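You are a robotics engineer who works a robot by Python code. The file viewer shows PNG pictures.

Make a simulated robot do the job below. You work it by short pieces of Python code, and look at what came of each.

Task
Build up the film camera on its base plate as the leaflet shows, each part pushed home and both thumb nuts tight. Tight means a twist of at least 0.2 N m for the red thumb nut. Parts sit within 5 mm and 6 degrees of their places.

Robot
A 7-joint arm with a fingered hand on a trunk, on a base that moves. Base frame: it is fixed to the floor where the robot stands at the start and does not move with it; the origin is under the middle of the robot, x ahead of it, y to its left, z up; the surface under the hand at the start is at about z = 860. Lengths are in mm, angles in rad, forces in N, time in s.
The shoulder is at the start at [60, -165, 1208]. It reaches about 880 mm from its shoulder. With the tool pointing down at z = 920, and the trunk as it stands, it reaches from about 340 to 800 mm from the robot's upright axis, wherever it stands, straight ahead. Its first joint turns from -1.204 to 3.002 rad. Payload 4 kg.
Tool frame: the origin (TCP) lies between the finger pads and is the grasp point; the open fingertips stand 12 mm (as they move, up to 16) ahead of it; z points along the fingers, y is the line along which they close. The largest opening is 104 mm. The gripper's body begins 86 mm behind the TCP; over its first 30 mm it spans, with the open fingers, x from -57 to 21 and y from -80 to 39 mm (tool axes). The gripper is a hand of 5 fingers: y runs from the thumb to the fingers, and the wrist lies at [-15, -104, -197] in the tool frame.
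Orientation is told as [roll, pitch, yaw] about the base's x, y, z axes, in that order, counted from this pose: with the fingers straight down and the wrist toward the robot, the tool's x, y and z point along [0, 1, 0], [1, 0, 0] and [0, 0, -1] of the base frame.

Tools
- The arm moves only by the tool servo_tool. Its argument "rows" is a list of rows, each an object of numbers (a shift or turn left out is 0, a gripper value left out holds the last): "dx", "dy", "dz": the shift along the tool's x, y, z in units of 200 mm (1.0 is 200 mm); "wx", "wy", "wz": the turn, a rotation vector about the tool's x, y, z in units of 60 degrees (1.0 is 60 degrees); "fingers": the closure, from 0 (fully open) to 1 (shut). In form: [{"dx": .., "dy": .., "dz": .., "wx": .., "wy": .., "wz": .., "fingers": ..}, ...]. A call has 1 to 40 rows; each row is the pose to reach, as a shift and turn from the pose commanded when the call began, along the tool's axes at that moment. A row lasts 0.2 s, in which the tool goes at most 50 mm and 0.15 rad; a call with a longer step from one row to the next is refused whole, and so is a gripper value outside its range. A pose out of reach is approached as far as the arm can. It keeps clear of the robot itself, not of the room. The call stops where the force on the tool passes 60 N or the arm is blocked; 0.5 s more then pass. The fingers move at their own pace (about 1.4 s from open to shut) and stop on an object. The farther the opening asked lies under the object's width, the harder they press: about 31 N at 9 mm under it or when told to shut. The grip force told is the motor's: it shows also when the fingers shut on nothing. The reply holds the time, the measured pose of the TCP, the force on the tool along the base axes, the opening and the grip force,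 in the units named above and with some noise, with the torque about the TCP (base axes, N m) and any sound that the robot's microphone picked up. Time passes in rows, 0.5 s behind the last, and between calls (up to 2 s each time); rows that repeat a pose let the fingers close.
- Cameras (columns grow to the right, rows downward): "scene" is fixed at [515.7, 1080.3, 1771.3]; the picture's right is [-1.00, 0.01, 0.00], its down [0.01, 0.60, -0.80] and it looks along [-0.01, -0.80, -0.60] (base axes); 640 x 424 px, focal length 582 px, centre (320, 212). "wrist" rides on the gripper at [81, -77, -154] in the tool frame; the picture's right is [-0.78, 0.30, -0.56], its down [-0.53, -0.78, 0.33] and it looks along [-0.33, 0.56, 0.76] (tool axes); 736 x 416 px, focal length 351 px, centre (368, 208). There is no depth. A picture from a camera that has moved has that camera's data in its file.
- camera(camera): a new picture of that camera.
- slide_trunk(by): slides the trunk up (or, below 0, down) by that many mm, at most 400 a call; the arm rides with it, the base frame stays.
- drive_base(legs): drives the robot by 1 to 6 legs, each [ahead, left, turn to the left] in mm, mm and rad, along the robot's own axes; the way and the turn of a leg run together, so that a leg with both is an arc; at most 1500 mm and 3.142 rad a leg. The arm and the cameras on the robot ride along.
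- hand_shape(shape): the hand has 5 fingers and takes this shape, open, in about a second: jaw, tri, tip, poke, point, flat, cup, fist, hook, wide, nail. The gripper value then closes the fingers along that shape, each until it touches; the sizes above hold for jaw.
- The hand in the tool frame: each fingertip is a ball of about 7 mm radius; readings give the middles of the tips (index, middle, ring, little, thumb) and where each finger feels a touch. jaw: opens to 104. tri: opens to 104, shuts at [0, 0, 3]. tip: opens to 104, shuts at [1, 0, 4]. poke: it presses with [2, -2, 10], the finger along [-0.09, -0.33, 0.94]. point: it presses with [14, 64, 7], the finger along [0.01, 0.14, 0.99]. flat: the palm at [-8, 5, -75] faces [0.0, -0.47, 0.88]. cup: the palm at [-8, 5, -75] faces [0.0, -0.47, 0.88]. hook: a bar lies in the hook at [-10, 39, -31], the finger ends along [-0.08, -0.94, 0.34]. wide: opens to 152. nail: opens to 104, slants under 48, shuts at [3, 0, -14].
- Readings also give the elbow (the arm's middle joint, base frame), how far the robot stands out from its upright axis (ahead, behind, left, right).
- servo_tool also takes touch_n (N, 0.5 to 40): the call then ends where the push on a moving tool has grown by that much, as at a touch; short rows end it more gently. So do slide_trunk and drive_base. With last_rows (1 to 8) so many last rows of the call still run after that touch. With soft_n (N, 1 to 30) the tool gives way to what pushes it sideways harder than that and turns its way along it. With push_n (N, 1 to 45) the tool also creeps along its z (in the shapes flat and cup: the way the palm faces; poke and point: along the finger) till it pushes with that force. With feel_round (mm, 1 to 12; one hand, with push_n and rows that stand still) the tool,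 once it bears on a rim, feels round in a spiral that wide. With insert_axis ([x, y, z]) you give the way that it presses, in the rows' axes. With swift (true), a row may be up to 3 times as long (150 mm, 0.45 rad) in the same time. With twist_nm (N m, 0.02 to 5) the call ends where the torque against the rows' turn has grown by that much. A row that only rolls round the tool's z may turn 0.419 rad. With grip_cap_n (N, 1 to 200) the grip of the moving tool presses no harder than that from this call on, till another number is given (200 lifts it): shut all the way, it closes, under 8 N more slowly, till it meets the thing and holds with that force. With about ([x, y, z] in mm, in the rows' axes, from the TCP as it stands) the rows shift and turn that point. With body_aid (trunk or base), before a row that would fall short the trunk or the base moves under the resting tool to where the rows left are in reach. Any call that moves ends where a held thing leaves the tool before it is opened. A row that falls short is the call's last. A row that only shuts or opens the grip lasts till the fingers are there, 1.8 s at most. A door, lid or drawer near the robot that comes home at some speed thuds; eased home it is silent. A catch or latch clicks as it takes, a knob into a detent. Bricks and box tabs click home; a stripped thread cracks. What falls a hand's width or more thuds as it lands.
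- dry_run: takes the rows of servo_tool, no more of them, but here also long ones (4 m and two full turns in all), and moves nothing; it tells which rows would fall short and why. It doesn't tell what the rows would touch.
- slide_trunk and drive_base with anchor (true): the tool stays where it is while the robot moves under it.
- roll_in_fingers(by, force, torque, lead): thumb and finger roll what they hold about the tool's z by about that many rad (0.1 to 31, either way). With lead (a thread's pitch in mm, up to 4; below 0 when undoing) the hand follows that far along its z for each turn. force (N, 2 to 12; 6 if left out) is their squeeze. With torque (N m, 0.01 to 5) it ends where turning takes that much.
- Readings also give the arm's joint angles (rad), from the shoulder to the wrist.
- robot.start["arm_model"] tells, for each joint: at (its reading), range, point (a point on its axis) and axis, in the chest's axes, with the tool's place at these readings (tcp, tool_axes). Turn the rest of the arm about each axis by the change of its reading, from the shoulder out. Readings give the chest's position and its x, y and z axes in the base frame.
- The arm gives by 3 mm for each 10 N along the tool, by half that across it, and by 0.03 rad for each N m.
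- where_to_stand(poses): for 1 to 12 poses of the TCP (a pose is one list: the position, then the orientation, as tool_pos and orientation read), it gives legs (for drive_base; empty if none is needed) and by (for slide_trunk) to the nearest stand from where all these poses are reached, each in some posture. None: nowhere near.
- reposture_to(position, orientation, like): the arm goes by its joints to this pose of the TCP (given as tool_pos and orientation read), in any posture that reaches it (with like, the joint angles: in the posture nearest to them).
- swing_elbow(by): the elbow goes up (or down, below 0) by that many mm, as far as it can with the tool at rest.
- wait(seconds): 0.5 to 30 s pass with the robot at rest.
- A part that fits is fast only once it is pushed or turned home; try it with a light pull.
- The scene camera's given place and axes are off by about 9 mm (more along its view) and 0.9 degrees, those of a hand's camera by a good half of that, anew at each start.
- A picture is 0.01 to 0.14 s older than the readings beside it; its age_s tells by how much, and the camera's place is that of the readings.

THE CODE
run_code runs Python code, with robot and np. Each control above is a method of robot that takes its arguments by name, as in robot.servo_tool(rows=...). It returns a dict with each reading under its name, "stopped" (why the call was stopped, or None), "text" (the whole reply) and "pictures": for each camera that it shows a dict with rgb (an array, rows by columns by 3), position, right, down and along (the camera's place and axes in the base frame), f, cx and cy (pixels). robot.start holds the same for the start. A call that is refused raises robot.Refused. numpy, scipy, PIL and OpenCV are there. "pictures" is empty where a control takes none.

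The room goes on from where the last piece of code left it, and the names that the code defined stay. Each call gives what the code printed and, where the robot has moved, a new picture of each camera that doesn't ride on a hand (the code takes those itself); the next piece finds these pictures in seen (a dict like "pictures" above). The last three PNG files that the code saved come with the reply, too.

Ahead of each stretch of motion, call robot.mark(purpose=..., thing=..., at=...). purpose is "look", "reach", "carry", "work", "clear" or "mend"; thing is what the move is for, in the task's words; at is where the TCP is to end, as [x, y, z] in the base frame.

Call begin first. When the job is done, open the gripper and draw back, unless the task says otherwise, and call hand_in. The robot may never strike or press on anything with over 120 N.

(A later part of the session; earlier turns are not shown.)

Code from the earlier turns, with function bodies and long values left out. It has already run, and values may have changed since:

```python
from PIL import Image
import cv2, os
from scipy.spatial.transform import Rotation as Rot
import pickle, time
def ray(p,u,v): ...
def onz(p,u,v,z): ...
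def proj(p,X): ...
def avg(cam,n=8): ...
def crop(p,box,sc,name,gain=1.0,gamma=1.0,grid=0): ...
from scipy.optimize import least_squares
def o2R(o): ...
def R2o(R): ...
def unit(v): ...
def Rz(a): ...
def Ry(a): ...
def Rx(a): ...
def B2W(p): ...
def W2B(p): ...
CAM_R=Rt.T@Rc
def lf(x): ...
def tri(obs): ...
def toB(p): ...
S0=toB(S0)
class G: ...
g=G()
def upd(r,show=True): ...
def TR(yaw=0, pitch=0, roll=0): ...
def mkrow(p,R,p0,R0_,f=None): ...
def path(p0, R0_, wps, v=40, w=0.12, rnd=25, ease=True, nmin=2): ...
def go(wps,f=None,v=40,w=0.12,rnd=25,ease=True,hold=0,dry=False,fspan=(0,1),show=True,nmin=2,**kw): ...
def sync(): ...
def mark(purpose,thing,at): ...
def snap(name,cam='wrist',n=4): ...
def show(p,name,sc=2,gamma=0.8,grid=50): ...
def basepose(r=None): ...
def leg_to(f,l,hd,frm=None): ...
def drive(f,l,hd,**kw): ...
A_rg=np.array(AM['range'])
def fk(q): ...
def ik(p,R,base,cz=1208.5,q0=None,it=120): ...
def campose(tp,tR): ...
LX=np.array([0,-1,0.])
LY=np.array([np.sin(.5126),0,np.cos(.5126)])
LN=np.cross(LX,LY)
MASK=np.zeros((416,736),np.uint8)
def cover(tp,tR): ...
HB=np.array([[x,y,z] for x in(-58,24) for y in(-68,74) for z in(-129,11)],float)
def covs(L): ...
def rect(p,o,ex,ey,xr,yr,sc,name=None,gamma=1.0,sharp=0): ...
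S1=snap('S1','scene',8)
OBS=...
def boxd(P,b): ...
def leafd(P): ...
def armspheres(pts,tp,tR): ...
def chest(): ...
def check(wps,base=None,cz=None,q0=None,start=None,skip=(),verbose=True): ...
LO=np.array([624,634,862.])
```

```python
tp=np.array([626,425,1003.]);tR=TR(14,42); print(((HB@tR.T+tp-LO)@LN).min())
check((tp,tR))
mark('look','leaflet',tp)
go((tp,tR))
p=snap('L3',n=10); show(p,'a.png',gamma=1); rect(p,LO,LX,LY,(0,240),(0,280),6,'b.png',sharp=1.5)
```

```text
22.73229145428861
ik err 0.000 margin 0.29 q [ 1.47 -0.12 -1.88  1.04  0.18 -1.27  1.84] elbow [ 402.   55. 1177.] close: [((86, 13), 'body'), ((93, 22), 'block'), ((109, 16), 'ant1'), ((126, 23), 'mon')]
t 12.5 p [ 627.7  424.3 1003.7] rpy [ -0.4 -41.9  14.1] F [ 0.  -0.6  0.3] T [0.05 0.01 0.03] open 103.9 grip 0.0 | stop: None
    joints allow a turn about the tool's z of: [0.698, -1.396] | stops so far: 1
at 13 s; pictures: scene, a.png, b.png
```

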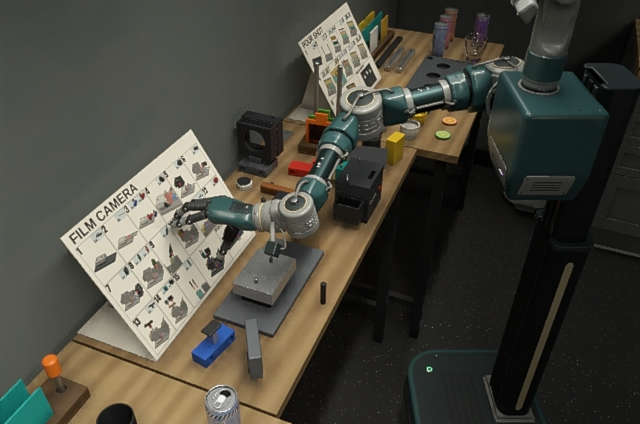

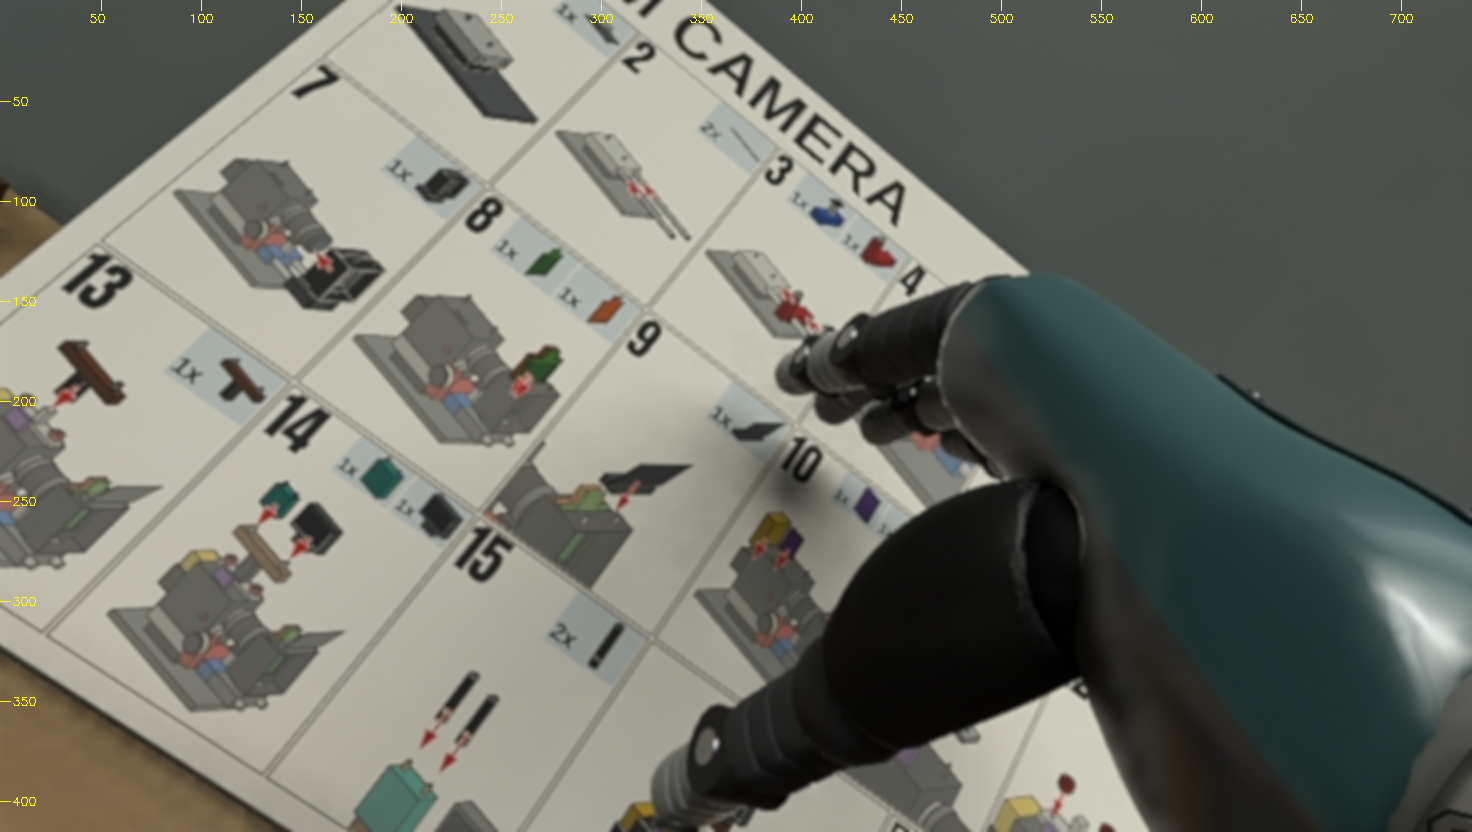

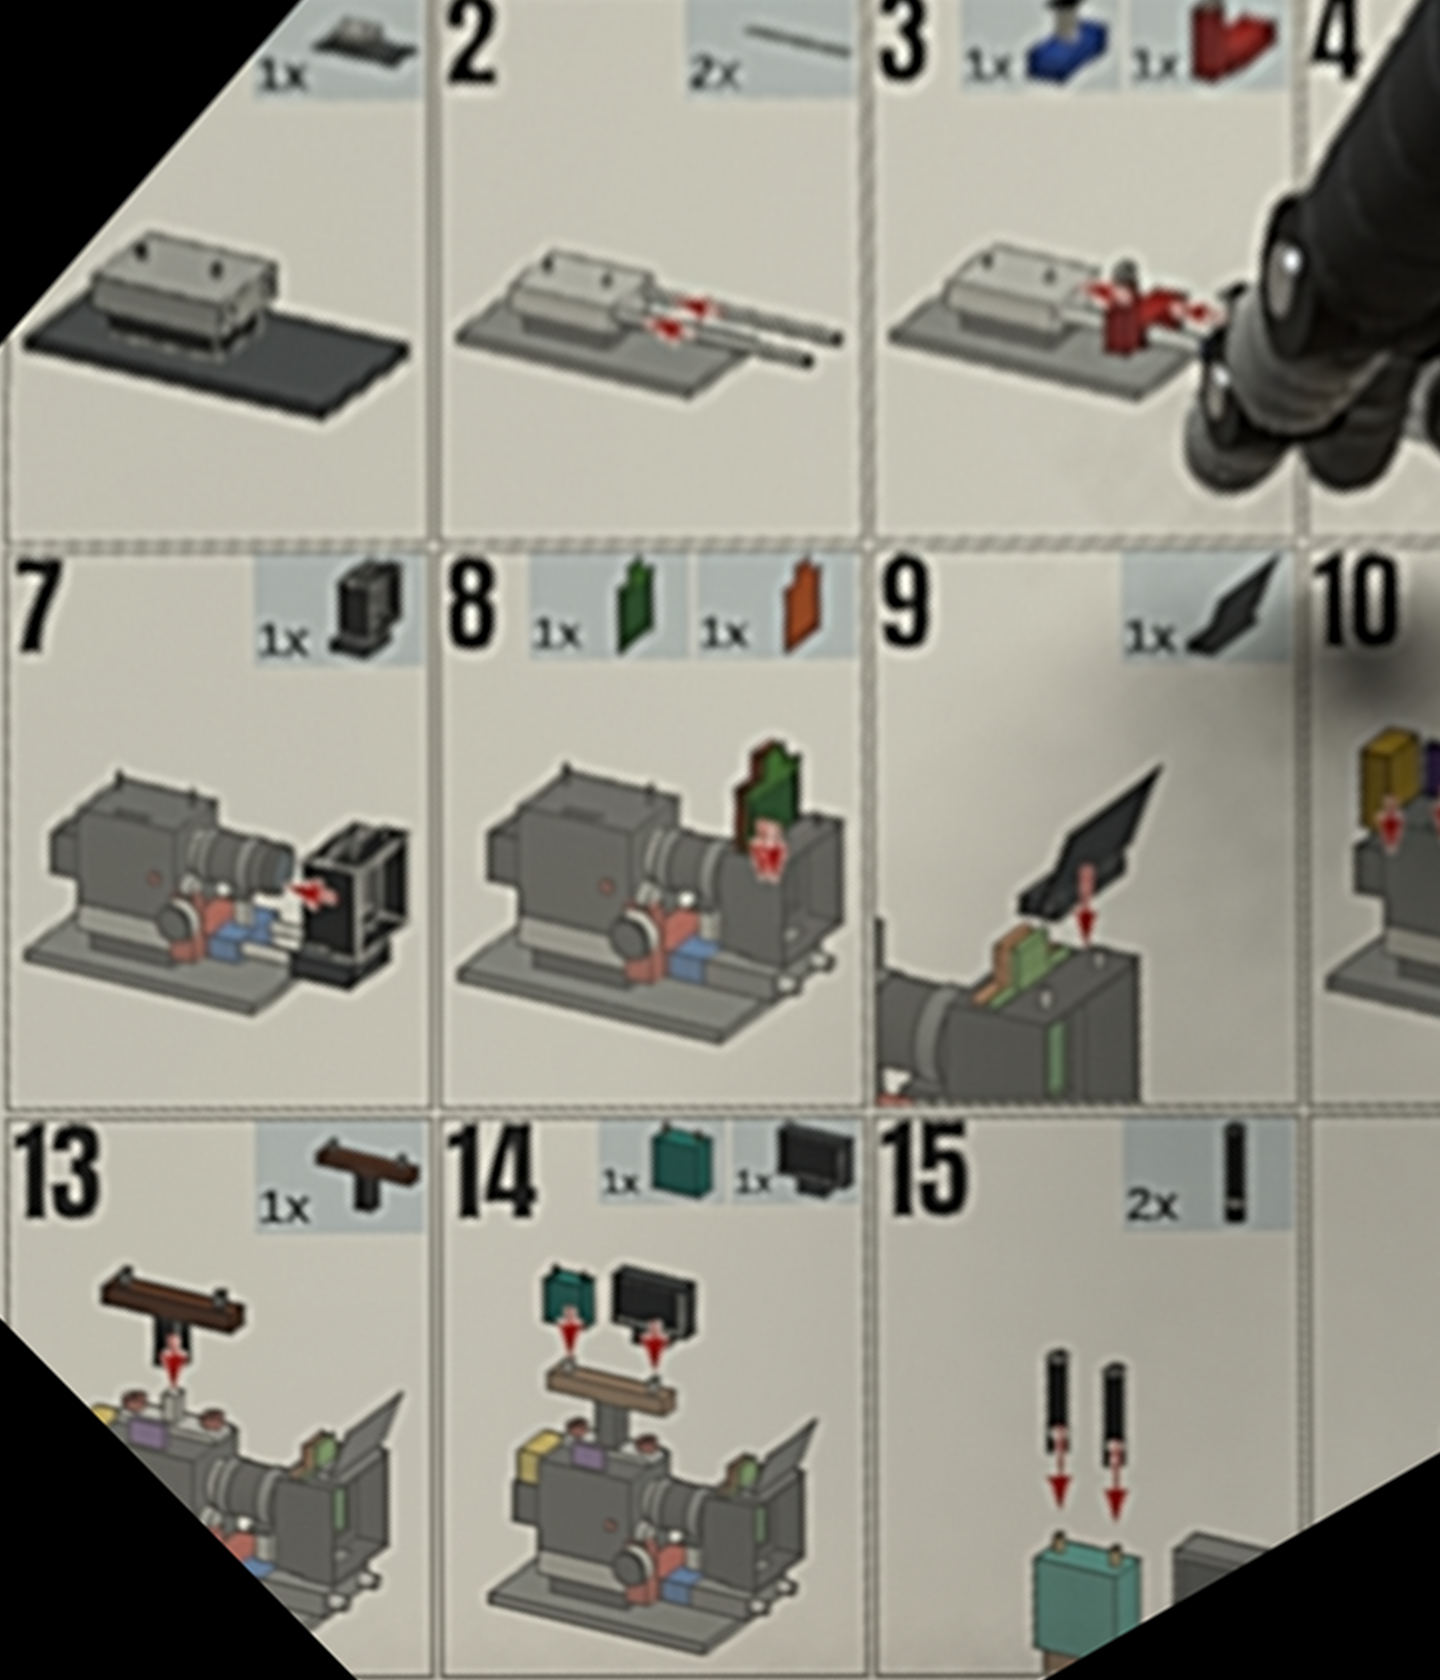

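```python
P=[];Rr=[]
for i in range(8):
    r=robot.camera(camera='wrist'); p=r['pictures']['wrist']; P.append(p['position']); Rr.append(p['along'])
print(r.keys()); print(np.array(P), np.array(Rr))
for k in ('W0','A1','A2','L1','L2','L3'):
    p=g.pics[k]; Rc=np.array([p['right'],p['down'],p['along']]).T
    print(k,(p['tR'].T@(p['position']-p['tp'])).round(1),np.degrees(Rot.from_matrix(CAM_R.T@p['tR'].T@Rc).as_rotvec()).round(2))
KP=dict(pinF=[515,345,925],pinR=[515,425,925],holeN=[485,322,905],holeF=[545,322,905],plA=[586,486,868],plB=[447,488,868],plC=[445,212,868],plD=[583,203,868],blue=[535,570,880],mon=[446,570,890],ant1=[386,361,885])
def vis(tp,tR,K=None):
    c=campose(np.array(tp,float),tR); out=[]
    for k,X in (K or KP).items():
        u,v=proj(c,X); ok=0<u<735 and 0<v<415 and not MASK[int(v),int(u)]
        out.append('%s(%d,%d,d%d)%s'%(k,u,v,np.linalg.norm(np.array(X)-c['position']),'' if ok else 'X'))
    print('cam',c['position'].round(),' '.join(out))
vis([500,390,1010],TR(45,5)); vis([490,370,1010],TR(55,0)); vis([510,270,960],TR(60,5)); vis([500,260,970],TR(50,0)); vis([480,260,950],TR(60,15))
```

```text
dict_keys(['stopped', 'text', 'taken', 'pictures'])
[[ 595.5  256.3 1067.7]
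 [ 595.5  256.3 1067.7]
 [ 595.5  256.3 1067.7]
 [ 595.5  256.3 1067.7]
 [ 595.5  256.3 1067.7]
 [ 595.5  256.3 1067.7]
 [ 595.5  256.3 1067.7]
 [ 595.5  256.3 1067.7]] [[ 0.8611 -0.4711 -0.1911]
 [ 0.8611 -0.4711 -0.1911]
 [ 0.8611 -0.4711 -0.1911]
 [ 0.8611 -0.4711 -0.1911]
 [ 0.8611 -0.4711 -0.1911]
 [ 0.8611 -0.4711 -0.1911]
 [ 0.8611 -0.4711 -0.1911]
 [ 0.8611 -0.4711 -0.1911]]
W0 [  78.9  -77.5 -154.6] [-0. -0. -0.]
A1 [  81.   -77.1 -155.5] [ 0.02 -0.15  0.12]
A2 [  79.3  -78.7 -153.5] [ 0.11  0.03 -0.06]
L1 [  80.4  -75.4 -154.8] [ 0.08 -0.1   0.04]
L2 [  79.9  -78.2 -156.2] [ 0.06 -0.17  0.17]
L3 [  81.9  -77.2 -155.8] [ 0.19  0.04 -0.02]
cam [ 380.  382. 1157.] pinF(334,357,d271) pinR(296,252,d272) holeN(296,412,d279) holeF(361,371,d307)X plA(311,198,d370) plB(161,219,d315) plC(273,631,d341)X plD(420,490,d395)X blue(244,121,d369) mon(138,112,d333) ant1(102,437,d273)X
cam [ 381.  352. 1165.] pinF(335,322,d274) pinR(317,219,d284) holeN(291,366,d281) holeF(359,346,d308) plA(342,180,d384) plB(204,172,d333) plC(235,563,d334)X plD(399,479,d388)X blue(292,99,d390) mon(201,75,d356) ant1(120,343,d279)
cam [ 396.  231. 1107.] pinF(322,177,d245) pinR(309,86,d291) holeN(272,216,d238) holeF(347,222,d267) plA(337,96,d397) plB(197,47,d354) plC(190,421,d244)X plD(386,386,d304)X blue(291,11,d431) mon(202,-40,d405)X ant1(86,153,d257)
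cam [ 390.  251. 1125.] pinF(313,161,d253) pinR(288,64,d292) holeN(270,204,d249) holeF(342,198,d278) plA(317,60,d399) plB(164,29,d353) plC(226,394,d265) plD(393,338,d324)X blue(256,-29,d427)X mon(150,-75,d399)X ant1(80,167,d263)
cam [ 354.  200. 1079.] pinF(349,180,d265) pinR(327,105,d316) holeN(307,215,d249) holeF(370,223,d285) plA(339,121,d424) plB(217,75,d369) plC(246,414,d230) plD(417,382,d311)X blue(293,49,d457) mon(219,3,d425) ant1(137,157,d254)
at 13 s; pictures: none, as the robot has not moved
```

```python
w1=[([560,400,1025],TR(30,22)),([490,370,1010],TR(55,0))]
q=check(w1); check(([510,270,965],TR(60,5)),start=w1[-1],q0=q)
mark('look','base plate',w1[-1][0])
go(w1)
p=snap('B1',n=8); show(p,'a.png')
```

```text
ik err 0.000 margin 0.33 q [ 1.58  0.21 -1.6   1.47  1.14 -1.06  0.82] elbow [ 447.  -45. 1216.] close: [((98, 9), 'body'), ((99, 22), 'block'), ((118, 16), 'ant1'), ((135, 23), 'mon')]
ik err 0.000 margin 0.65 q [ 1.49  0.55 -1.65  1.76  1.   -0.88  0.76] elbow [ 455. -161. 1188.] close: [((102, 22), 'body'), ((106, 6), 'rods'), ((127, 22), 'block'), ((168, 6), 'lens')]
t 15.7 p [ 491.   370.1 1009.3] rpy [ 0.2 -0.2 55.3] F [-0.3 -0.1 -0.6] T [-0.02  0.    0.01] open 103.9 grip 0.0 | stop: None
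    joints allow a turn about the tool's z of: [1.745, -1.571] | stops so far: 1
at 16 s; pictures: scene, a.png
```

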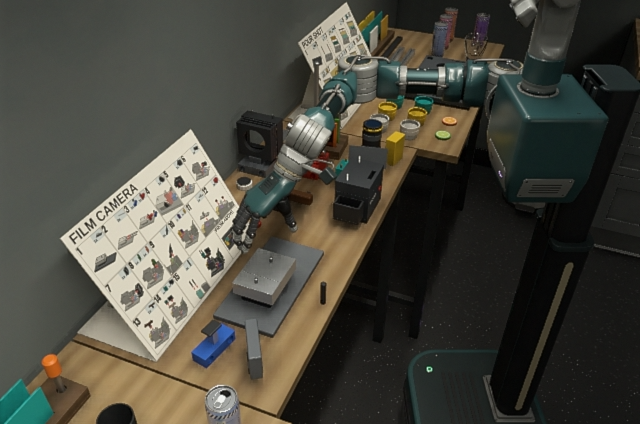

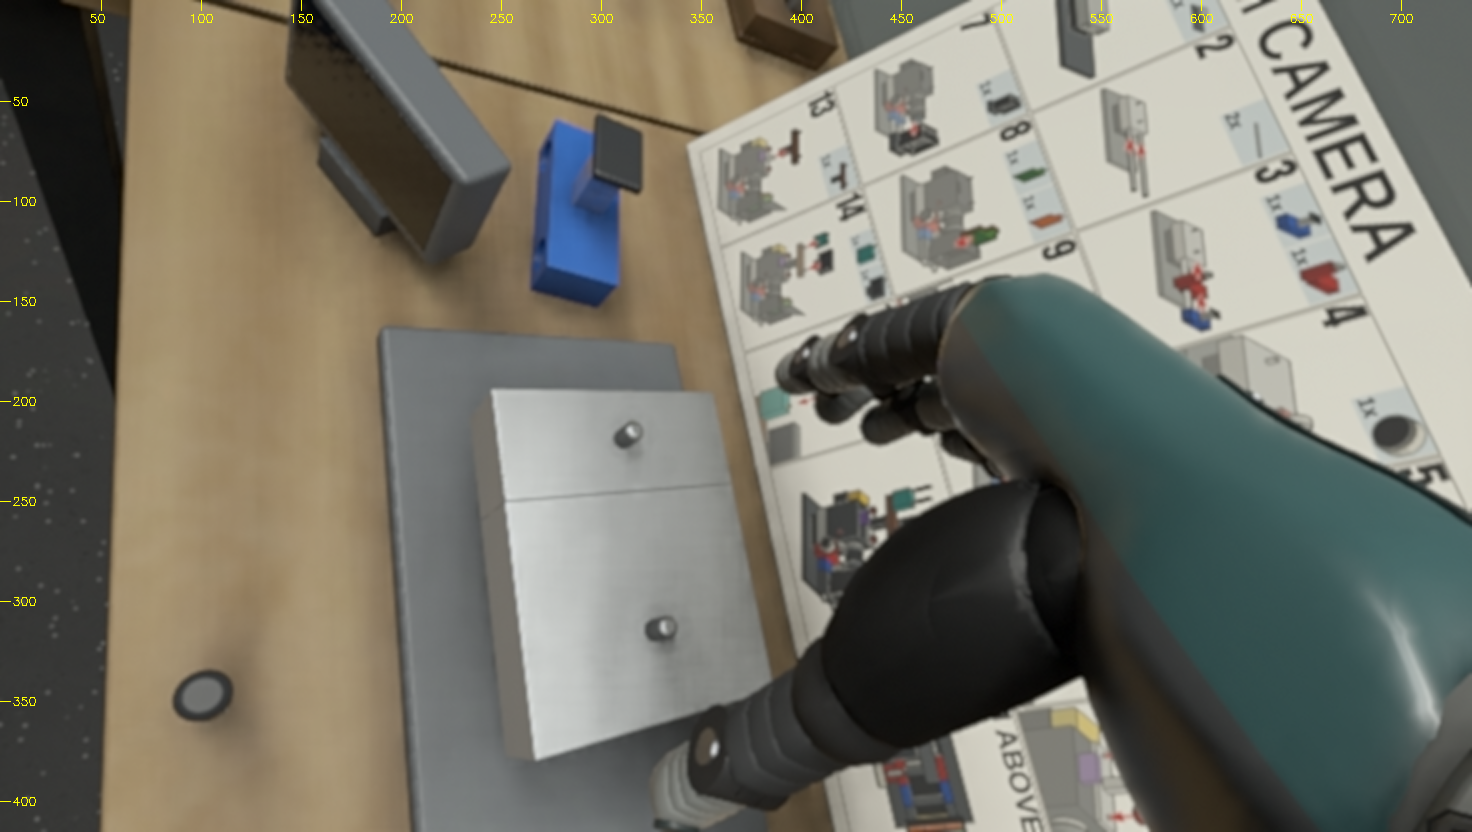

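```python
w=([520,250,965],TR(62,8)); vis(*w); check(w)
mark('look','rod holes in the base plate',w[0])
go(w)
p=snap('B2',n=8); show(p,'a.png')
```

```text
cam [ 404.  200. 1107.] pinF(303,159,d257) pinR(293,77,d309) holeN(252,194,d249) holeF(328,206,d274) plA(324,95,d414) plB(188,42,d376) plC(162,390,d243) plD(365,370,d298)X blue(280,16,d453) mon(196,-36,d430)X ant1(72,126,d274)
ik err 0.000 margin 0.66 q [ 1.42  0.64 -1.56  1.81  0.99 -0.85  0.66] elbow [ 448. -192. 1164.] close: [((82, 22), 'body'), ((87, 6), 'rods'), ((133, 22), 'block'), ((137, 6), 'lens')]
t 17.7 p [519.9 250.  964.7] rpy [ 0.1 -7.7 62.1] F [-1.1 -0.1  0.2] T [ 0.03 -0.03 -0.01] open 103.9 grip 0.0 | stop: None
    joints allow a turn about the tool's z of: [2.618, -3.142] | stops so far: 1
at 18 s; pictures: scene, a.png
```

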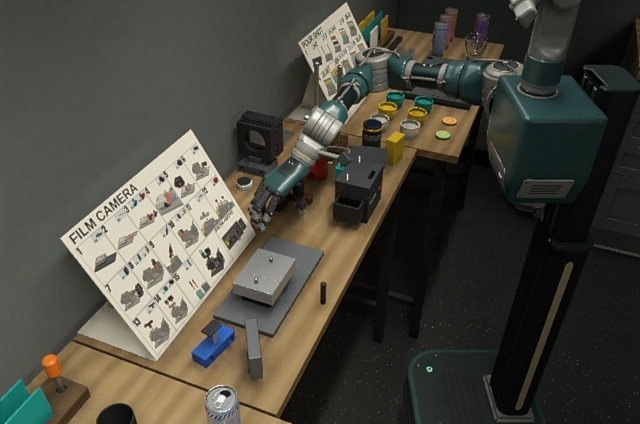

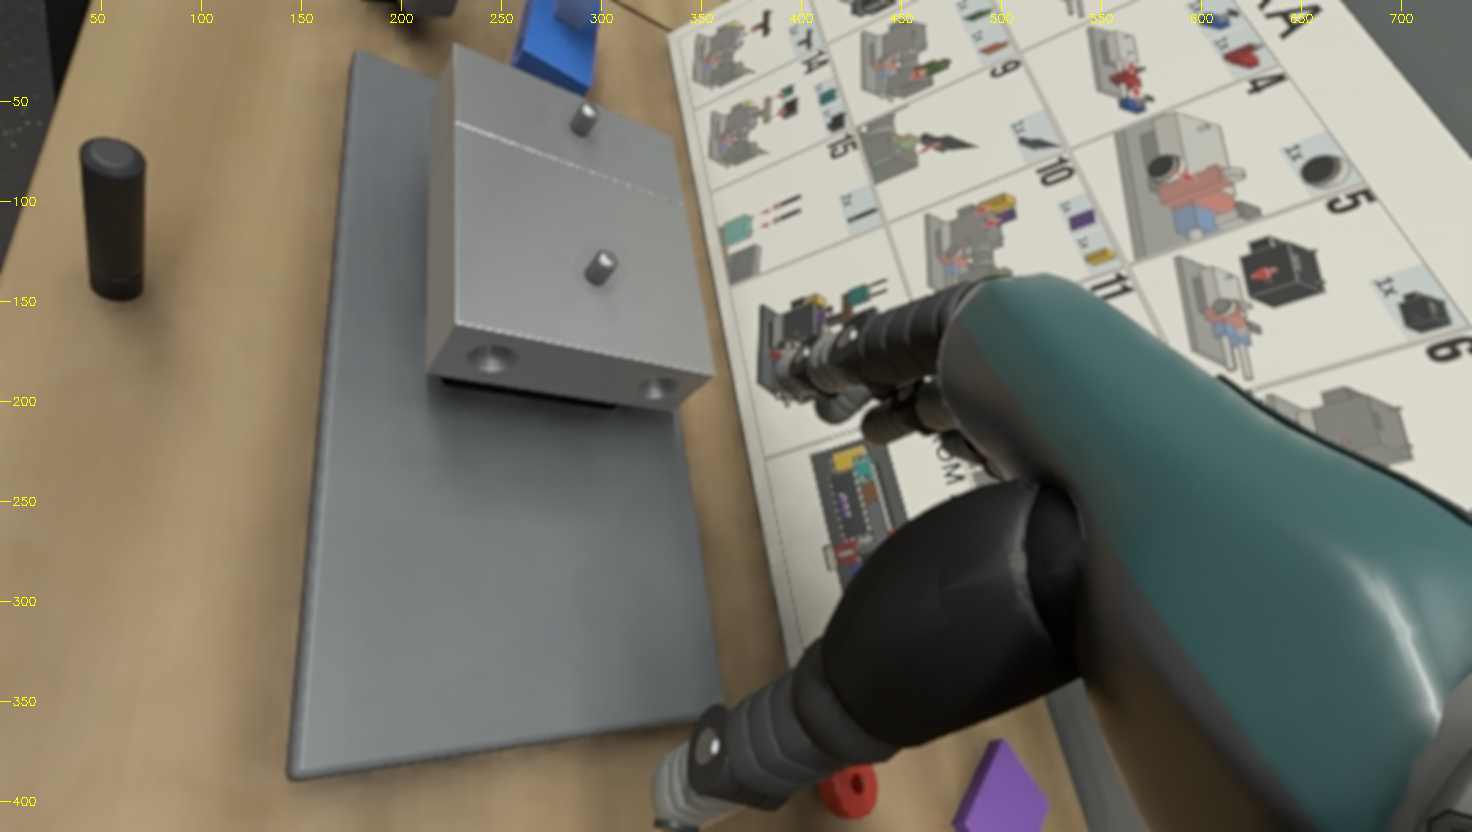

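```python
def nominal(p):
    # tool pose of a wrist picture: mean of the tool reading and of what the camera's own reading implies
    Rc=np.array([p['right'],p['down'],p['along']]).T; Rc=Rot.from_matrix(Rc).as_matrix()
    R2=Rc@CAM_R0.T; R=Rot.from_matrix([R2,p['tR']]).mean().as_matrix(); p2=p['position']-R2@CAM_p0
    return (p2+p['tp'])/2,R
ks=[k for k in g.pics if g.pics[k].get('cam')=='wrist']
CAM_R0=Rot.from_matrix([g.pics[k]['tR'].T@np.array([g.pics[k]['right'],g.pics[k]['down'],g.pics[k]['along']]).T for k in ks]).mean().as_matrix()
CAM_p0=np.mean([g.pics[k]['tR'].T@(g.pics[k]['position']-g.pics[k]['tp']) for k in ks],0); print(CAM_p0)
g.cal=dict(cam=np.zeros(6),f=351.2,k1=0.,sc=np.zeros(6),sf=582.5,view={})
S0raw=dict(S0)
def mkcam(k,cal=None):
    cal=cal or g.cal; p=g.pics[k]; c=dict(p)
    if p.get('cam')=='wrist':
        if 'nom' not in p: p['nom']=nominal(p)
        tp,tR=p['nom']; d=cal['view'].get(k,np.zeros(6))
        tp=tp+d[:3]; tR=Rot.from_rotvec(d[3:]).as_matrix()@tR
        Rc=tR@CAM_R0@Rot.from_rotvec(cal['cam'][3:]).as_matrix(); c['position']=tp+tR@(CAM_p0+cal['cam'][:3]); c['f']=cal['f']; c['tp']=tp;c['tR']=tR
    else:
        Rc=Rot.from_matrix(np.array([S0raw['right'],S0raw['down'],S0raw['along']]).T).as_matrix()@Rot.from_rotvec(cal['sc'][3:]).as_matrix(); c['position']=S0raw['position']+cal['sc'][:3]; c['f']=cal['sf']
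    c['right'],c['down'],c['along']=Rc.T; c['cx']=p['cx']-0.5; c['cy']=p['cy']-0.5
    return c
g.leaf=np.r_[LO,0,0,0]
def leafax(x):
    R=Rot.from_rotvec(x[3:]).as_matrix(); return x[:3],R@np.array([0,-1,0.]),R@np.array([np.sin(.5126),0,np.cos(.5126)])
MASKD=cv2.dilate(MASK,np.ones((15,15),np.uint8))
def leafmatch(views,srch):
    o,ex,ey=leafax(g.leaf); sc=2; ims={};res={};cams={}
    xs,ys=np.meshgrid(np.arange(-20,450,1/sc),np.arange(320,-20,-1/sc)); X=o+xs[...,None]*ex+ys[...,None]*ey
    for k in views:
        c=cams[k]=mkcam(k); im=rect(c,o,ex,ey,(-20,450),(-20,320),sc).astype(np.float32).mean(2); ims[k]=im
        U=proj(c,X); H,W=c['rgb'].shape[:2]; ok=(U[...,0]>2)&(U[...,0]<W-3)&(U[...,1]>2)&(U[...,1]<H-3)
        if c.get('cam')=='wrist': ok&=MASKD[np.clip(U[...,1],0,415).astype(int),np.clip(U[...,0],0,735).astype(int)]==0
        r=np.minimum(np.linalg.norm(proj(c,X+ex)-U,axis=-1),np.linalg.norm(proj(c,X+ey)-U,axis=-1))*ok
        res[k]=cv2.erode(r.astype(np.float32),np.ones((41,41),np.uint8))
    tracks=[]
    for x in np.arange(14,420,16):
        for y in np.arange(14,295,16):
            j=int((x+20)*sc);i=int((320-y)*sc); vs=sorted([k for k in views if res[k][i,j]>0.25],key=lambda k:-res[k][i,j])
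            if len(vs)<2: continue
            T=ims[vs[0]][i-20:i+21,j-20:j+21]; gx=cv2.Sobel(T,-1,1,0);gy=cv2.Sobel(T,-1,0,1)
            ev=np.linalg.eigvalsh([[ (gx*gx).mean(),(gx*gy).mean()],[(gx*gy).mean(),(gy*gy).mean()]])
            if ev[0]<250: continue
            tr={vs[0]:proj(cams[vs[0]],X[i,j])}
            for k in vs[1:]:
                sg=max(0.1,np.sqrt(max(0,(1/res[k][i,j])**2-(1/res[vs[0]][i,j])**2))*0.8*sc)
                Tb=cv2.GaussianBlur(ims[vs[0]][i-30:i+31,j-30:j+31],(0,0),sg)[10:-10,10:-10]
                s=srch*sc; m=cv2.matchTemplate(ims[k][i-20-s:i+21+s,j-20-s:j+21+s],Tb,cv2.TM_CCOEFF_NORMED); a,b=np.unravel_index(m.argmax(),m.shape)
                if m.max()<0.88 or a in(0,m.shape[0]-1) or b in (0,m.shape[1]-1): continue
                da=0.5*(m[a-1,b]-m[a+1,b])/(m[a-1,b]-2*m[a,b]+m[a+1,b]);db=0.5*(m[a,b-1]-m[a,b+1])/(m[a,b-1]-2*m[a,b]+m[a,b+1])
                tr[k]=proj(cams[k],o+(x+(b+db-s)/sc)*ex+(y-(a+da-s)/sc)*ey)
            if len(tr)>1: tracks.append((np.array([x,y],float),tr))
    return tracks
g.pts={}   # name -> {view:(u,v)}
g.zfix={}
def BA_(tracks,freef=False):
    views=sorted({k for _,t in tracks for k in t if g.pics[k].get('cam')=='wrist'}|{k for t in g.pts.values() for k in t if g.pics[k].get('cam')=='wrist'})
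    allv=sorted({k for _,t in tracks for k in t}|{k for t in g.pts.values() for k in t})
    def unpack(x):
        return dict(cam=x[:6],sc=x[6:12],f=x[18],sf=x[19],view={k:x[20+6*i:26+6*i] for i,k in enumerate(views)}),x[12:18]
    ob={k:(np.array([i for i,(_,t) in enumerate(tracks) if k in t],int),np.array([t[k] for _,t in tracks if k in t])) for k in allv}
    def fun(x,det=False):
        cal,lf_=unpack(x); o,ex,ey=leafax(lf_); n=np.cross(ex,ey); cams={k:mkcam(k,cal) for k in allv}
        acc=np.zeros((len(tracks),3));wt=np.zeros(len(tracks))
        for k,(ix,U) in ob.items():
            if len(ix)==0: continue
            c=cams[k]; d=c['along']+np.outer((U[:,0]-c['cx'])/c['f'],c['right'])+np.outer((U[:,1]-c['cy'])/c['f'],c['down']); t=((o-c['position'])@n)/(d@n)
            w=(c['f']/t)**2; acc[ix]+=(c['position']+d*t[:,None])*w[:,None]; wt[ix]+=w
        X=acc/wt[:,None]; rs=[];dd={}
        for k,(ix,U) in ob.items():
            if len(ix): e=proj(cams[k],X[ix])-U; rs.append(e.ravel()/0.6); dd[k]=(len(ix),np.sqrt((e**2).mean()).round(2))
        for nme,t in g.pts.items():
            A=np.zeros((3,3));b=np.zeros(3)
            for k,(u,v) in t.items():
                c=cams[k];d=ray(c,u,v);M=(np.eye(3)-np.outer(d,d))*(1 if c.get('cam')=='wrist' else 0.1);A+=M;b+=M@c['position']
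            Xp=np.linalg.solve(A,b); e=np.array([proj(cams[k],Xp)-t[k] for k in t]); rs.append(e.ravel()/0.7); dd[nme]=(Xp.round(1),np.abs(e).max().round(1))
        rs.append(x[:6]/[4,4,4,.008,.008,.008]); rs.append(x[6:12]/[9,9,12,.015,.015,.015]); rs.append([(x[18]-351.2)/(3 if freef else .05),(x[19]-582.5)/(4 if freef else .05)])
        rs.append((x[20:].reshape(-1,6)/[.6,.6,.6,.0015,.0015,.0015]).ravel()); rs.append((lf_-g.leaf)/[20,20,20,.1,.1,.1])
        return dd if det else np.concatenate(rs)
    x0=np.r_[g.cal['cam'],g.cal['sc'],g.leaf,g.cal['f'],g.cal['sf'],np.concatenate([g.cal['view'].get(k,np.zeros(6)) for k in views])]
    r=least_squares(fun,x0,loss='soft_l1',f_scale=2,x_scale='jac',max_nfev=25); g.cal,g.leaf=unpack(r.x)
    sd=np.sqrt(np.diag(np.linalg.inv(r.jac.T@r.jac)))
    print('cam',r.x[:3].round(2),np.degrees(r.x[3:6]).round(2),'sd',sd[:3].round(2),np.degrees(sd[3:6]).round(2),'\nscene',r.x[6:9].round(1),np.degrees(r.x[9:12]).round(2),'f',r.x[18:20].round(1),'leaf',g.leaf.round(3))
    return fun(r.x,True)
LV=['S0','A2','L1','L2','L3','B1','B2']
t0=time.time()
tr=leafmatch(LV,6); print(len(tr)); print(BA_(tr))
tr=leafmatch(LV,4); print(len(tr)); print(BA_(tr)); print(time.time()-t0)
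for k,d in g.cal['view'].items(): print(k,d[:3].round(2),np.degrees(d[3:]).round(2))
```

```text
[  80.41313761  -77.46881121 -155.17702483]
220
cam [ 2.41 -0.44  6.55] [-0.23 -0.19  0.3 ] sd [1.77 1.08 2.3 ] [0.09 0.18 0.14] 
scene [-10.4  -3.7   3.7] [-0.34 -0.06 -0.26] f [351.2 582.5] leaf [ 6.15424e+02  6.34020e+02  8.66777e+02 -1.00000e-03  2.00000e-03
 -2.00000e-03]
{'A2': (16, np.float64(0.19)), 'B1': (36, np.float64(0.17)), 'B2': (40, np.float64(0.93)), 'L1': (125, np.float64(0.08)), 'L2': (115, np.float64(0.09)), 'L3': (79, np.float64(0.37)), 'S0': (108, np.float64(0.31))}
325
cam [4.01 0.17 4.92] [-0.22 -0.28  0.15] sd [1.48 0.97 1.95] [0.08 0.14 0.11] 
scene [-5.4 -4.1 10.6] [-0.54  0.16 -0.76] f [351.2 582.5] leaf [ 6.11657e+02  6.34020e+02  8.68942e+02 -0.00000e+00  1.10000e-02
 -0.00000e+00]
{'A2': (67, np.float64(0.1)), 'B1': (127, np.float64(0.07)), 'B2': (146, np.float64(0.09)), 'L1': (124, np.float64(0.07)), 'L2': (135, np.float64(0.08)), 'L3': (151, np.float64(0.08)), 'S0': (300, np.float64(0.18))}
9.141008853912354
A2 [ 0.03  0.23 -0.02] [-0.   -0.    0.03]
B1 [ 0.11 -0.32 -0.01] [-0.01 -0.01 -0.03]
B2 [-0.07  0.   -0.23] [ 0.01 -0.01 -0.  ]
L1 [-0.21 -0.44  0.6 ] [ 0.03  0.01 -0.04]
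L2 [-0.14  0.23 -0.04] [-0.07 -0.02  0.08]
L3 [ 0.32  0.3  -0.27] [ 0.05  0.04 -0.02]
at 18 s; pictures: none, as the robot has not moved
```

```python
def U2(x,y,sc=2,x0=0,y0=0): return (x0+x/sc-0.5,y0+y/sc-0.5)
def T3(**obs):
    L=[(mkcam(k),*(U2(*uv_) if g.pics[k].get('cam')=='wrist' else U2(*uv_,3))) for k,uv_ in obs.items()]
    A=np.zeros((3,3));b=np.zeros(3)
    for c,u,v in L:
        d=ray(c,u,v);M=(np.eye(3)-np.outer(d,d))*(1 if c.get('cam')=='wrist' else 0.1);A+=M;b+=M@c['position']
    X=np.linalg.solve(A,b); return X.round(1),[float(np.linalg.norm(proj(c,X)-[u,v]).round(1)) for c,u,v in L]
def Z(k,x,y,z,sc=None):
    sc=sc or (2 if g.pics[k].get('cam')=='wrist' else 3); return onz(mkcam(k),*U2(x,y,sc),z).round(1)
def onplane(k,x,y,o,n,sc=2):
    c=mkcam(k); d=ray(c,*U2(x,y,sc)); n=np.asarray(n,float); return c['position']+d*((np.asarray(o)-c['position'])@n)/(d@n)
# primitives: ('box',o,R,lo,hi) ('cyl',a,b,r) ('circ',c,n,r) ('line',a,b)
def perp(n):
    n=unit(n); a=unit(np.cross(n,[0.31,0.2,0.93] if abs(n[2])<0.9 else [1,0.1,0])); return a,np.cross(n,a)
def samples(prims,c,cref=None,ref=None):
    # points and tangents; the visibility is taken from ref so that it stays the same within a fit
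    P=[];Tn=[];C=c['position']
    for ip,pr in enumerate(prims):
        rp=pr if ref is None else ref[ip]
        def line(a,b,a0=None,b0=None):
            n=int(np.clip(np.linalg.norm((b if b0 is None else b0)-(a if a0 is None else a0))/3,3,30))
            for t in np.linspace(.1,.9,n): P.append(a+(b-a)*t);Tn.append(unit(b-a))
        if pr[0]=='line': line(np.array(pr[1],float),np.array(pr[2],float),np.array(rp[1],float),np.array(rp[2],float))
        elif pr[0]=='box':
            o,R,lo,hi=pr[1:5]; Bd=np.array([lo,hi],float); B0=np.array(rp[3:5],float); cl=rp[2].T@(C-rp[1])
            fv=lambda ax,s:(cl[ax]<B0[0,ax]) if s==0 else (cl[ax]>B0[1,ax])
            for ax in range(3):
                j,k=(ax+1)%3,(ax+2)%3
                for s in(0,1):
                    for t in (0,1):
                        if fv(j,s) or fv(k,t):
                            a=np.zeros(3);a[j]=Bd[s,j];a[k]=Bd[t,k];b=a.copy();a[ax]=Bd[0,ax];b[ax]=Bd[1,ax]
                            line(o+R@a,o+R@b,np.array([B0[0,ax]]),np.array([B0[1,ax]]))
        elif pr[0]=='circ':
            cc,n,r=np.array(pr[1],float),unit(pr[2]),pr[3]; a0,_=perp(rp[2]); a=unit(a0-n*(a0@n)); b=np.cross(n,a)
            for t in np.linspace(0,2*np.pi,int(np.clip(rp[3]*3,16,60)),endpoint=False): P.append(cc+r*(a*np.cos(t)+b*np.sin(t)));Tn.append(-a*np.sin(t)+b*np.cos(t))
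        elif pr[0] in('cyl','sil'):
            a,b,r=np.array(pr[1],float),np.array(pr[2],float),pr[3]; ax=unit(b-a); v=C-a; v=v-ax*(v@ax); D=np.linalg.norm(v); v/=D; w=np.cross(ax,v); al=np.arccos(min(1,abs(r)/D))
            a0,b0=np.array(rp[1],float),np.array(rp[2],float)
            for s in(-1,1): d=r*(v*np.cos(al)+s*w*np.sin(al)); line(a+d,b+d,a0,b0)
            if pr[0]=='cyl':
                for e,e0,sg in((a,a0,-1),(b,b0,1)):
                    full=(C-e0)@(b0-a0)*sg>0; n=int(np.clip(rp[3]*3,16,60))
                    for t in (np.linspace(0,2*np.pi,n,endpoint=False) if full else np.linspace(-al,al,n//2)*0.9): P.append(e+r*(v*np.cos(t)+w*np.sin(t)));Tn.append(-v*np.sin(t)+w*np.cos(t))
    return np.array(P),np.array(Tn)
def getim(c):
    if 'gim' not in g.pics[c['name']]:
        a=c.get('flt',c['rgb']).astype(np.float32); g.pics[c['name']]['gim']=cv2.GaussianBlur(255*(a/255)**0.7,(0,0),0.6)
    return g.pics[c['name']]['gim']
def cam(k):
    c=mkcam(k); c['name']=k; return c
def efit(fn,x0,sd,views,srch=(5,3,2,1.5),thr=2.5,mask=True,verbose=True,excl=None):
    x0=np.array(x0,float);sd=np.array(sd,float);x=x0.copy(); cams={k:cam(k) for k in views}; fr=sd>0
    for s in srch:
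        ref={k:fn(x,k) for k in views}; ob={}
        for k,c in cams.items():
            if not ref[k]: continue
            P,Tn=samples(ref[k],c); U=proj(c,P); t=proj(c,P+Tn*.1)-U; t/=np.linalg.norm(t,axis=1)[:,None]+1e-9; n=np.c_[-t[:,1],t[:,0]]
            im=getim(c);H,W=im.shape[:2]; ok=(U[:,0]>3)&(U[:,0]<W-4)&(U[:,1]>3)&(U[:,1]<H-4)
            mk=c.get('mask',MASKD if mask and c.get('cam')=='wrist' else None)
            if mk is not None: ok&=mk[np.clip(U[:,1],0,H-1).astype(int),np.clip(U[:,0],0,W-1).astype(int)]==0
            if excl and k in excl:
                for poly in excl[k]: ok&=np.array([cv2.pointPolygonTest((np.array(poly,np.float32)/2),(float(a),float(b)),False)<0 for a,b in U])
            ss=np.arange(-s-.75,s+.76,.25); pr=0
            for dt in(-1,0,1):
                Q=(U[:,None]+ss[None,:,None]*n[:,None]+dt*t[:,None]).astype(np.float32); pr=pr+cv2.remap(im,Q[...,0],Q[...,1],cv2.INTER_CUBIC)/3
            gr=np.linalg.norm(pr[:,4:]-pr[:,:-4],axis=-1); s2=ss[2:-2]; lm=np.zeros_like(gr); lm[:,1:-1]=gr[:,1:-1]*((gr[:,1:-1]>=gr[:,2:])&(gr[:,1:-1]>=gr[:,:-2]))
            j=(lm*np.exp(-.5*(s2/(s*.9))**2)).argmax(1); m=lm[np.arange(len(j)),j]; ok&=m>thr
            ob[k]=(ok,U+n*s2[j][:,None],n,np.sqrt(np.clip(m/15,0,1)))
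        def res(y):
            xx=x.copy();xx[fr]=y; rs=[((xx-x0)[fr]/sd[fr])]
            for k,(ok,Q,n,w) in ob.items():
                P,_=samples(fn(xx,k),cams[k],ref=ref[k]); e=(((proj(cams[k],P)-Q)*n).sum(1)*w)[ok]/0.6
                rs.append(np.sign(e)*np.sqrt(np.log1p(e**2)))
            return np.concatenate(rs)
        r=least_squares(res,x[fr],x_scale=sd[fr],max_nfev=12); x[fr]=r.x
    e=np.zeros(len(x)); e[fr]=np.sqrt(np.diag(np.linalg.inv(r.jac.T@r.jac)))*2
    if verbose: print('fit',x.round(2).tolist(),'\n +-',e.round(2).tolist(),{k:int(o[0].sum()) for k,o in ob.items()},'rms %.2f'%np.sqrt((r.fun**2).mean()))
    return x
def overlay(prs,views,name='a.png',size=700,pad=18,gamma=0.7,cols=2,boxes=None):
    tiles=[]
    for k in views:
        c=cam(k); pl=prs(k) if callable(prs) else prs; P,_=samples(pl,c); U=proj(c,P); H,W=c['rgb'].shape[:2]
        V=U[(U[:,0]>0)&(U[:,0]<W)&(U[:,1]>0)&(U[:,1]<H)]
        if len(V)==0: V=np.array([[0,0],[W,H]])
        lo=V.min(0)-pad;hi=V.max(0)+pad
        if boxes and k in boxes: lo=np.array(boxes[k][:2],float);hi=np.array(boxes[k][2:],float)
        m=(lo+hi)/2;h=(hi-lo).max()/2; sc=size/(2*h); o=m-h
        a=255*(np.clip(c.get('flt',c['rgb']).astype(np.float32),0,255)/255)**gamma
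        im=np.clip(cv2.warpAffine(a,np.array([[sc,0,-o[0]*sc],[0,sc,-o[1]*sc]]),(size,size),flags=cv2.INTER_CUBIC),0,255).astype(np.uint8)
        for u in (U-o)*sc:
            if np.abs(u).max()<1e4: cv2.circle(im,(int(u[0]*4),int(u[1]*4)),5,(0,255,0),-1,cv2.LINE_AA,2)
        cv2.putText(im,'%s o=(%.1f,%.1f) x%.2f'%(k,o[0],o[1],sc),(5,16),0,0.55,(255,255,0),1); tiles.append(im)
    cols=min(cols,len(tiles))
    while len(tiles)%cols: tiles.append(np.zeros_like(tiles[0]))
    Image.fromarray(np.vstack([np.hstack(tiles[i:i+cols]) for i in range(0,len(tiles),cols)])).save(name)
for n,o in dict(rn=dict(B1=(491,389),B2=(456,43)),rf=dict(B1=(712,393),B2=(672,137)),fn=dict(B1=(535,760),B2=(456,322)),ff=dict(B2=(713,375),A2=(151,132)),ffb=dict(B2=(672,410),A2=(151,181)),hf=dict(B2=(657,389),A2=(107,164)),seam=dict(B1=(505,501),B2=(456,122)),pr=dict(B1=(633,430),B2=(589,109)),pf=dict(B1=(668,626),B2=(606,258)),plB=dict(B1=(383,329),B2=(354,52)),plC=dict(B2=(291,774),A2=(5,550)),ant=dict(B1=(204,695),B2=(113,155))).items(): print(n,*T3(**o))
```

```text
rn [452.2 444.7 930.7] [0.8, 0.8]
rf [543.7 444.5 930.8] [0.2, 0.2]
fn [452.2 325.2 930.7] [0.3, 0.3]
ff [544.9 326.7 928.2] [0.0, 0.0]
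ffb [545.7 327.  897.9] [0.4, 0.4]
hf [527.3 324.  917. ] [0.4, 0.4]
seam [452.2 404.9 931. ] [0.4, 0.4]
pr [497.7 425.2 941.4] [0.0, 0.0]
pf [497.8 355.3 941.6] [0.5, 0.5]
plB [429.3 493.4 872.1] [0.7, 0.7]
plC [429.2 216.9 869.5] [0.8, 0.7]
ant [372.4 362.3 919.8] [0.3, 0.4]
at 18 s; pictures: none, as the robot has not moved
```

```python
def m_base(x,k=None):
    f,l,zt,yaw,w,L,h,hz,hs,hr,pw_,pl0,pl1,pz,p1,p2,ph,prad=x; R=Rz(yaw);o=np.array([f,l,zt]);W_=lambda v:o+R@np.array(v,float)
    P=[('box',o,R,[-w/2,0,-h],[w/2,L,0])]
    if k in('B2','A2',None): P+=[('circ',W_([s*hs/2,0,-hz]),R[:,1],hr) for s in(-1,1)]
    c=[W_([-pw_/2,pl0,pz]),W_([pw_/2,pl0,pz]),W_([pw_/2,pl1,pz]),W_([-pw_/2,pl1,pz])]
    P+=[('line',c[0],c[1]),('line',c[3],c[0])]
    if k!='A2': P+=[('line',c[2],c[3])]
    if k=='A2':P+=[('line',c[1],c[1]+R@[0,90,0])]
    if k!='A2': P+=[('sil',W_([0,p,0]),W_([0,p,ph]),prad) for p in(p1,p2)]
    return P
xb=efit(m_base,[498,325,930.5,0,92,120,30,14,60,8.5,140,-110,170,-60,30,100,10,4],[3,3,3,1,2,2,2,2,2,1,3,3,3,3,2,2,0,1],['B1','B2','A2','S0'])
overlay(lambda k:m_base(xb,k),['B1','B2','A2','S0'])
```

```text
fit [498.05, 324.68, 930.4, -0.13, 91.86, 120.38, 30.11, 14.49, 59.77, 7.67, 141.88, -109.19, 170.19, -57.87, 30.09, 100.27, 10.0, 3.86] 
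 +- [0.1, 0.12, 0.17, 0.06, 0.16, 0.2, 0.27, 0.33, 0.44, 0.18, 0.27, 0.17, 0.33, 0.35, 0.35, 0.44, 0.0, 0.19] {'B1': 217, 'B2': 333, 'A2': 142, 'S0': 307} rms 0.49
at 18 s; pictures: a.png
```

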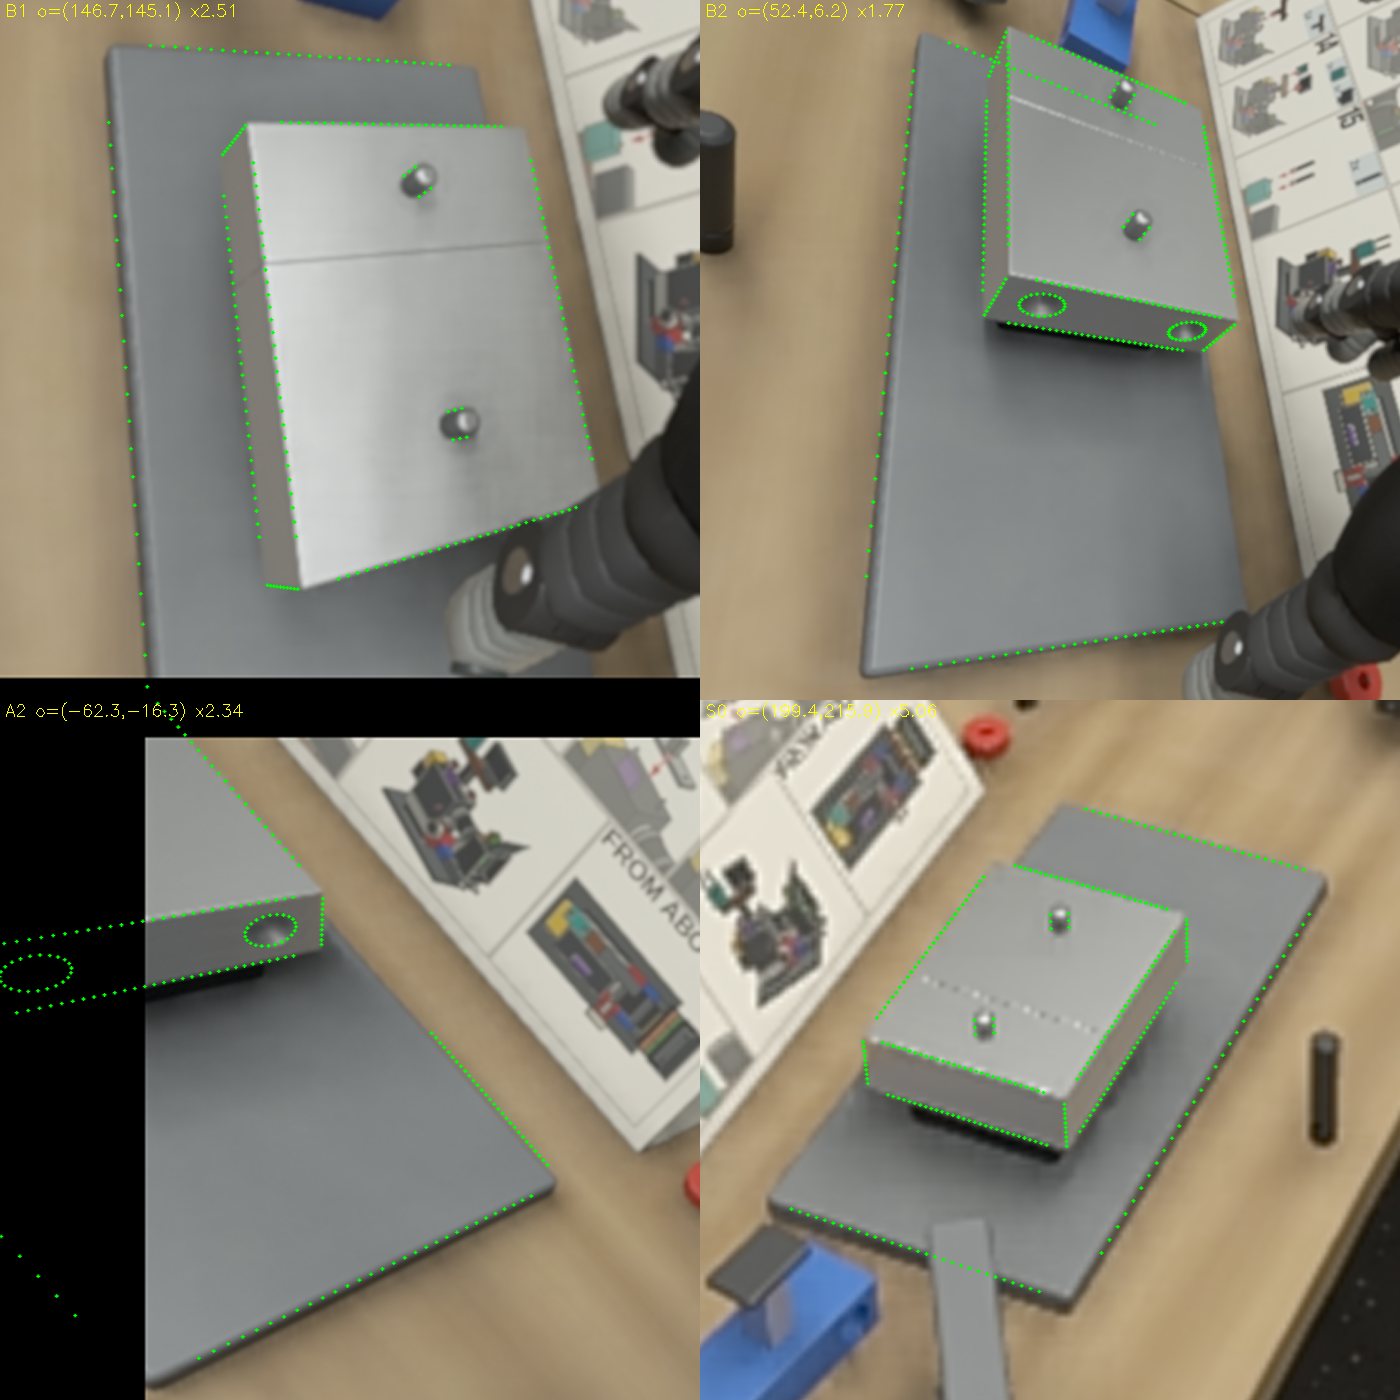

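```python
def tipsT(n=1): return np.mean([r['fingertips'] for r in g.log[-n:]],0)
def sph(c,X,r):
    v=unit(X-c['position']); return ('circ',X,v,r)
tp_=np.mean([r['fingertips'] for r in g.log[1:]],0); print(tp_.round(1))
def ftips(k,tips=None):
    c=cam(k); return [sph(c,c['tp']+c['tR']@t,7) for t in (tp_ if tips is None else tips)]
overlay(ftips,['L2','L3'],'a.png',size=800,boxes={'L2':(370,150,510,260),'L3':(310,335,390,415)})
for n,o in dict(r1=dict(W0=(802,317),S0=(951,187)),r2=dict(W0=(672,458),S0=(1021,198)),rk1=dict(W0=(265,507),A1=(560,551)),rk2=dict(W0=(483,353),A1=(674,408)),rk3=dict(W0=(420,660),A1=(684,645)),b2=dict(W0=(447,588),A1=(697,590)),nut=dict(W0=(296,371),A1=(559,442)),lens=dict(W0=(172,772),A1=(638,726)),knob=dict(A1=(509,146),A2=(753,468)),pin=dict(W0=(507,46),A1=(720,193)),pin2=dict(W0=(609,24),A1=(771,154))).items(): print(n,*T3(**o))
```

```text
[[  6.3  57.6   2.6]
 [-10.7  59.6   3.8]
 [-27.8  59.2   0.5]
 [-42.4  57.3 -19.4]
 [ -0.3 -59.1   1.4]]
r1 [ 648.7 -271.5 1117.9] [0.1, 0.3]
r2 [ 580.5 -277.8 1116.8] [0.0, 0.0]
rk1 [ 546.6 -192.7  861.7] [1.3, 0.9]
rk2 [ 678.2 -184.2  879.7] [0.8, 0.6]
rk3 [ 553.1 -296.4  872. ] [0.4, 0.3]
b2 [ 579.8 -276.4  888.8] [0.0, 0.0]
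nut [ 595.8 -143.   871.3] [0.0, 0.0]
lens [ 467.3 -263.9  964.7] [2.2, 1.3]
knob [736.9  37.1 878.3] [0.3, 0.3]
pin [ 710.9 -100.4 1019.4] [0.0, 0.0]
pin2 [ 774.6 -102.1 1020.4] [0.3, 0.2]
at 18 s; pictures: a.png
```

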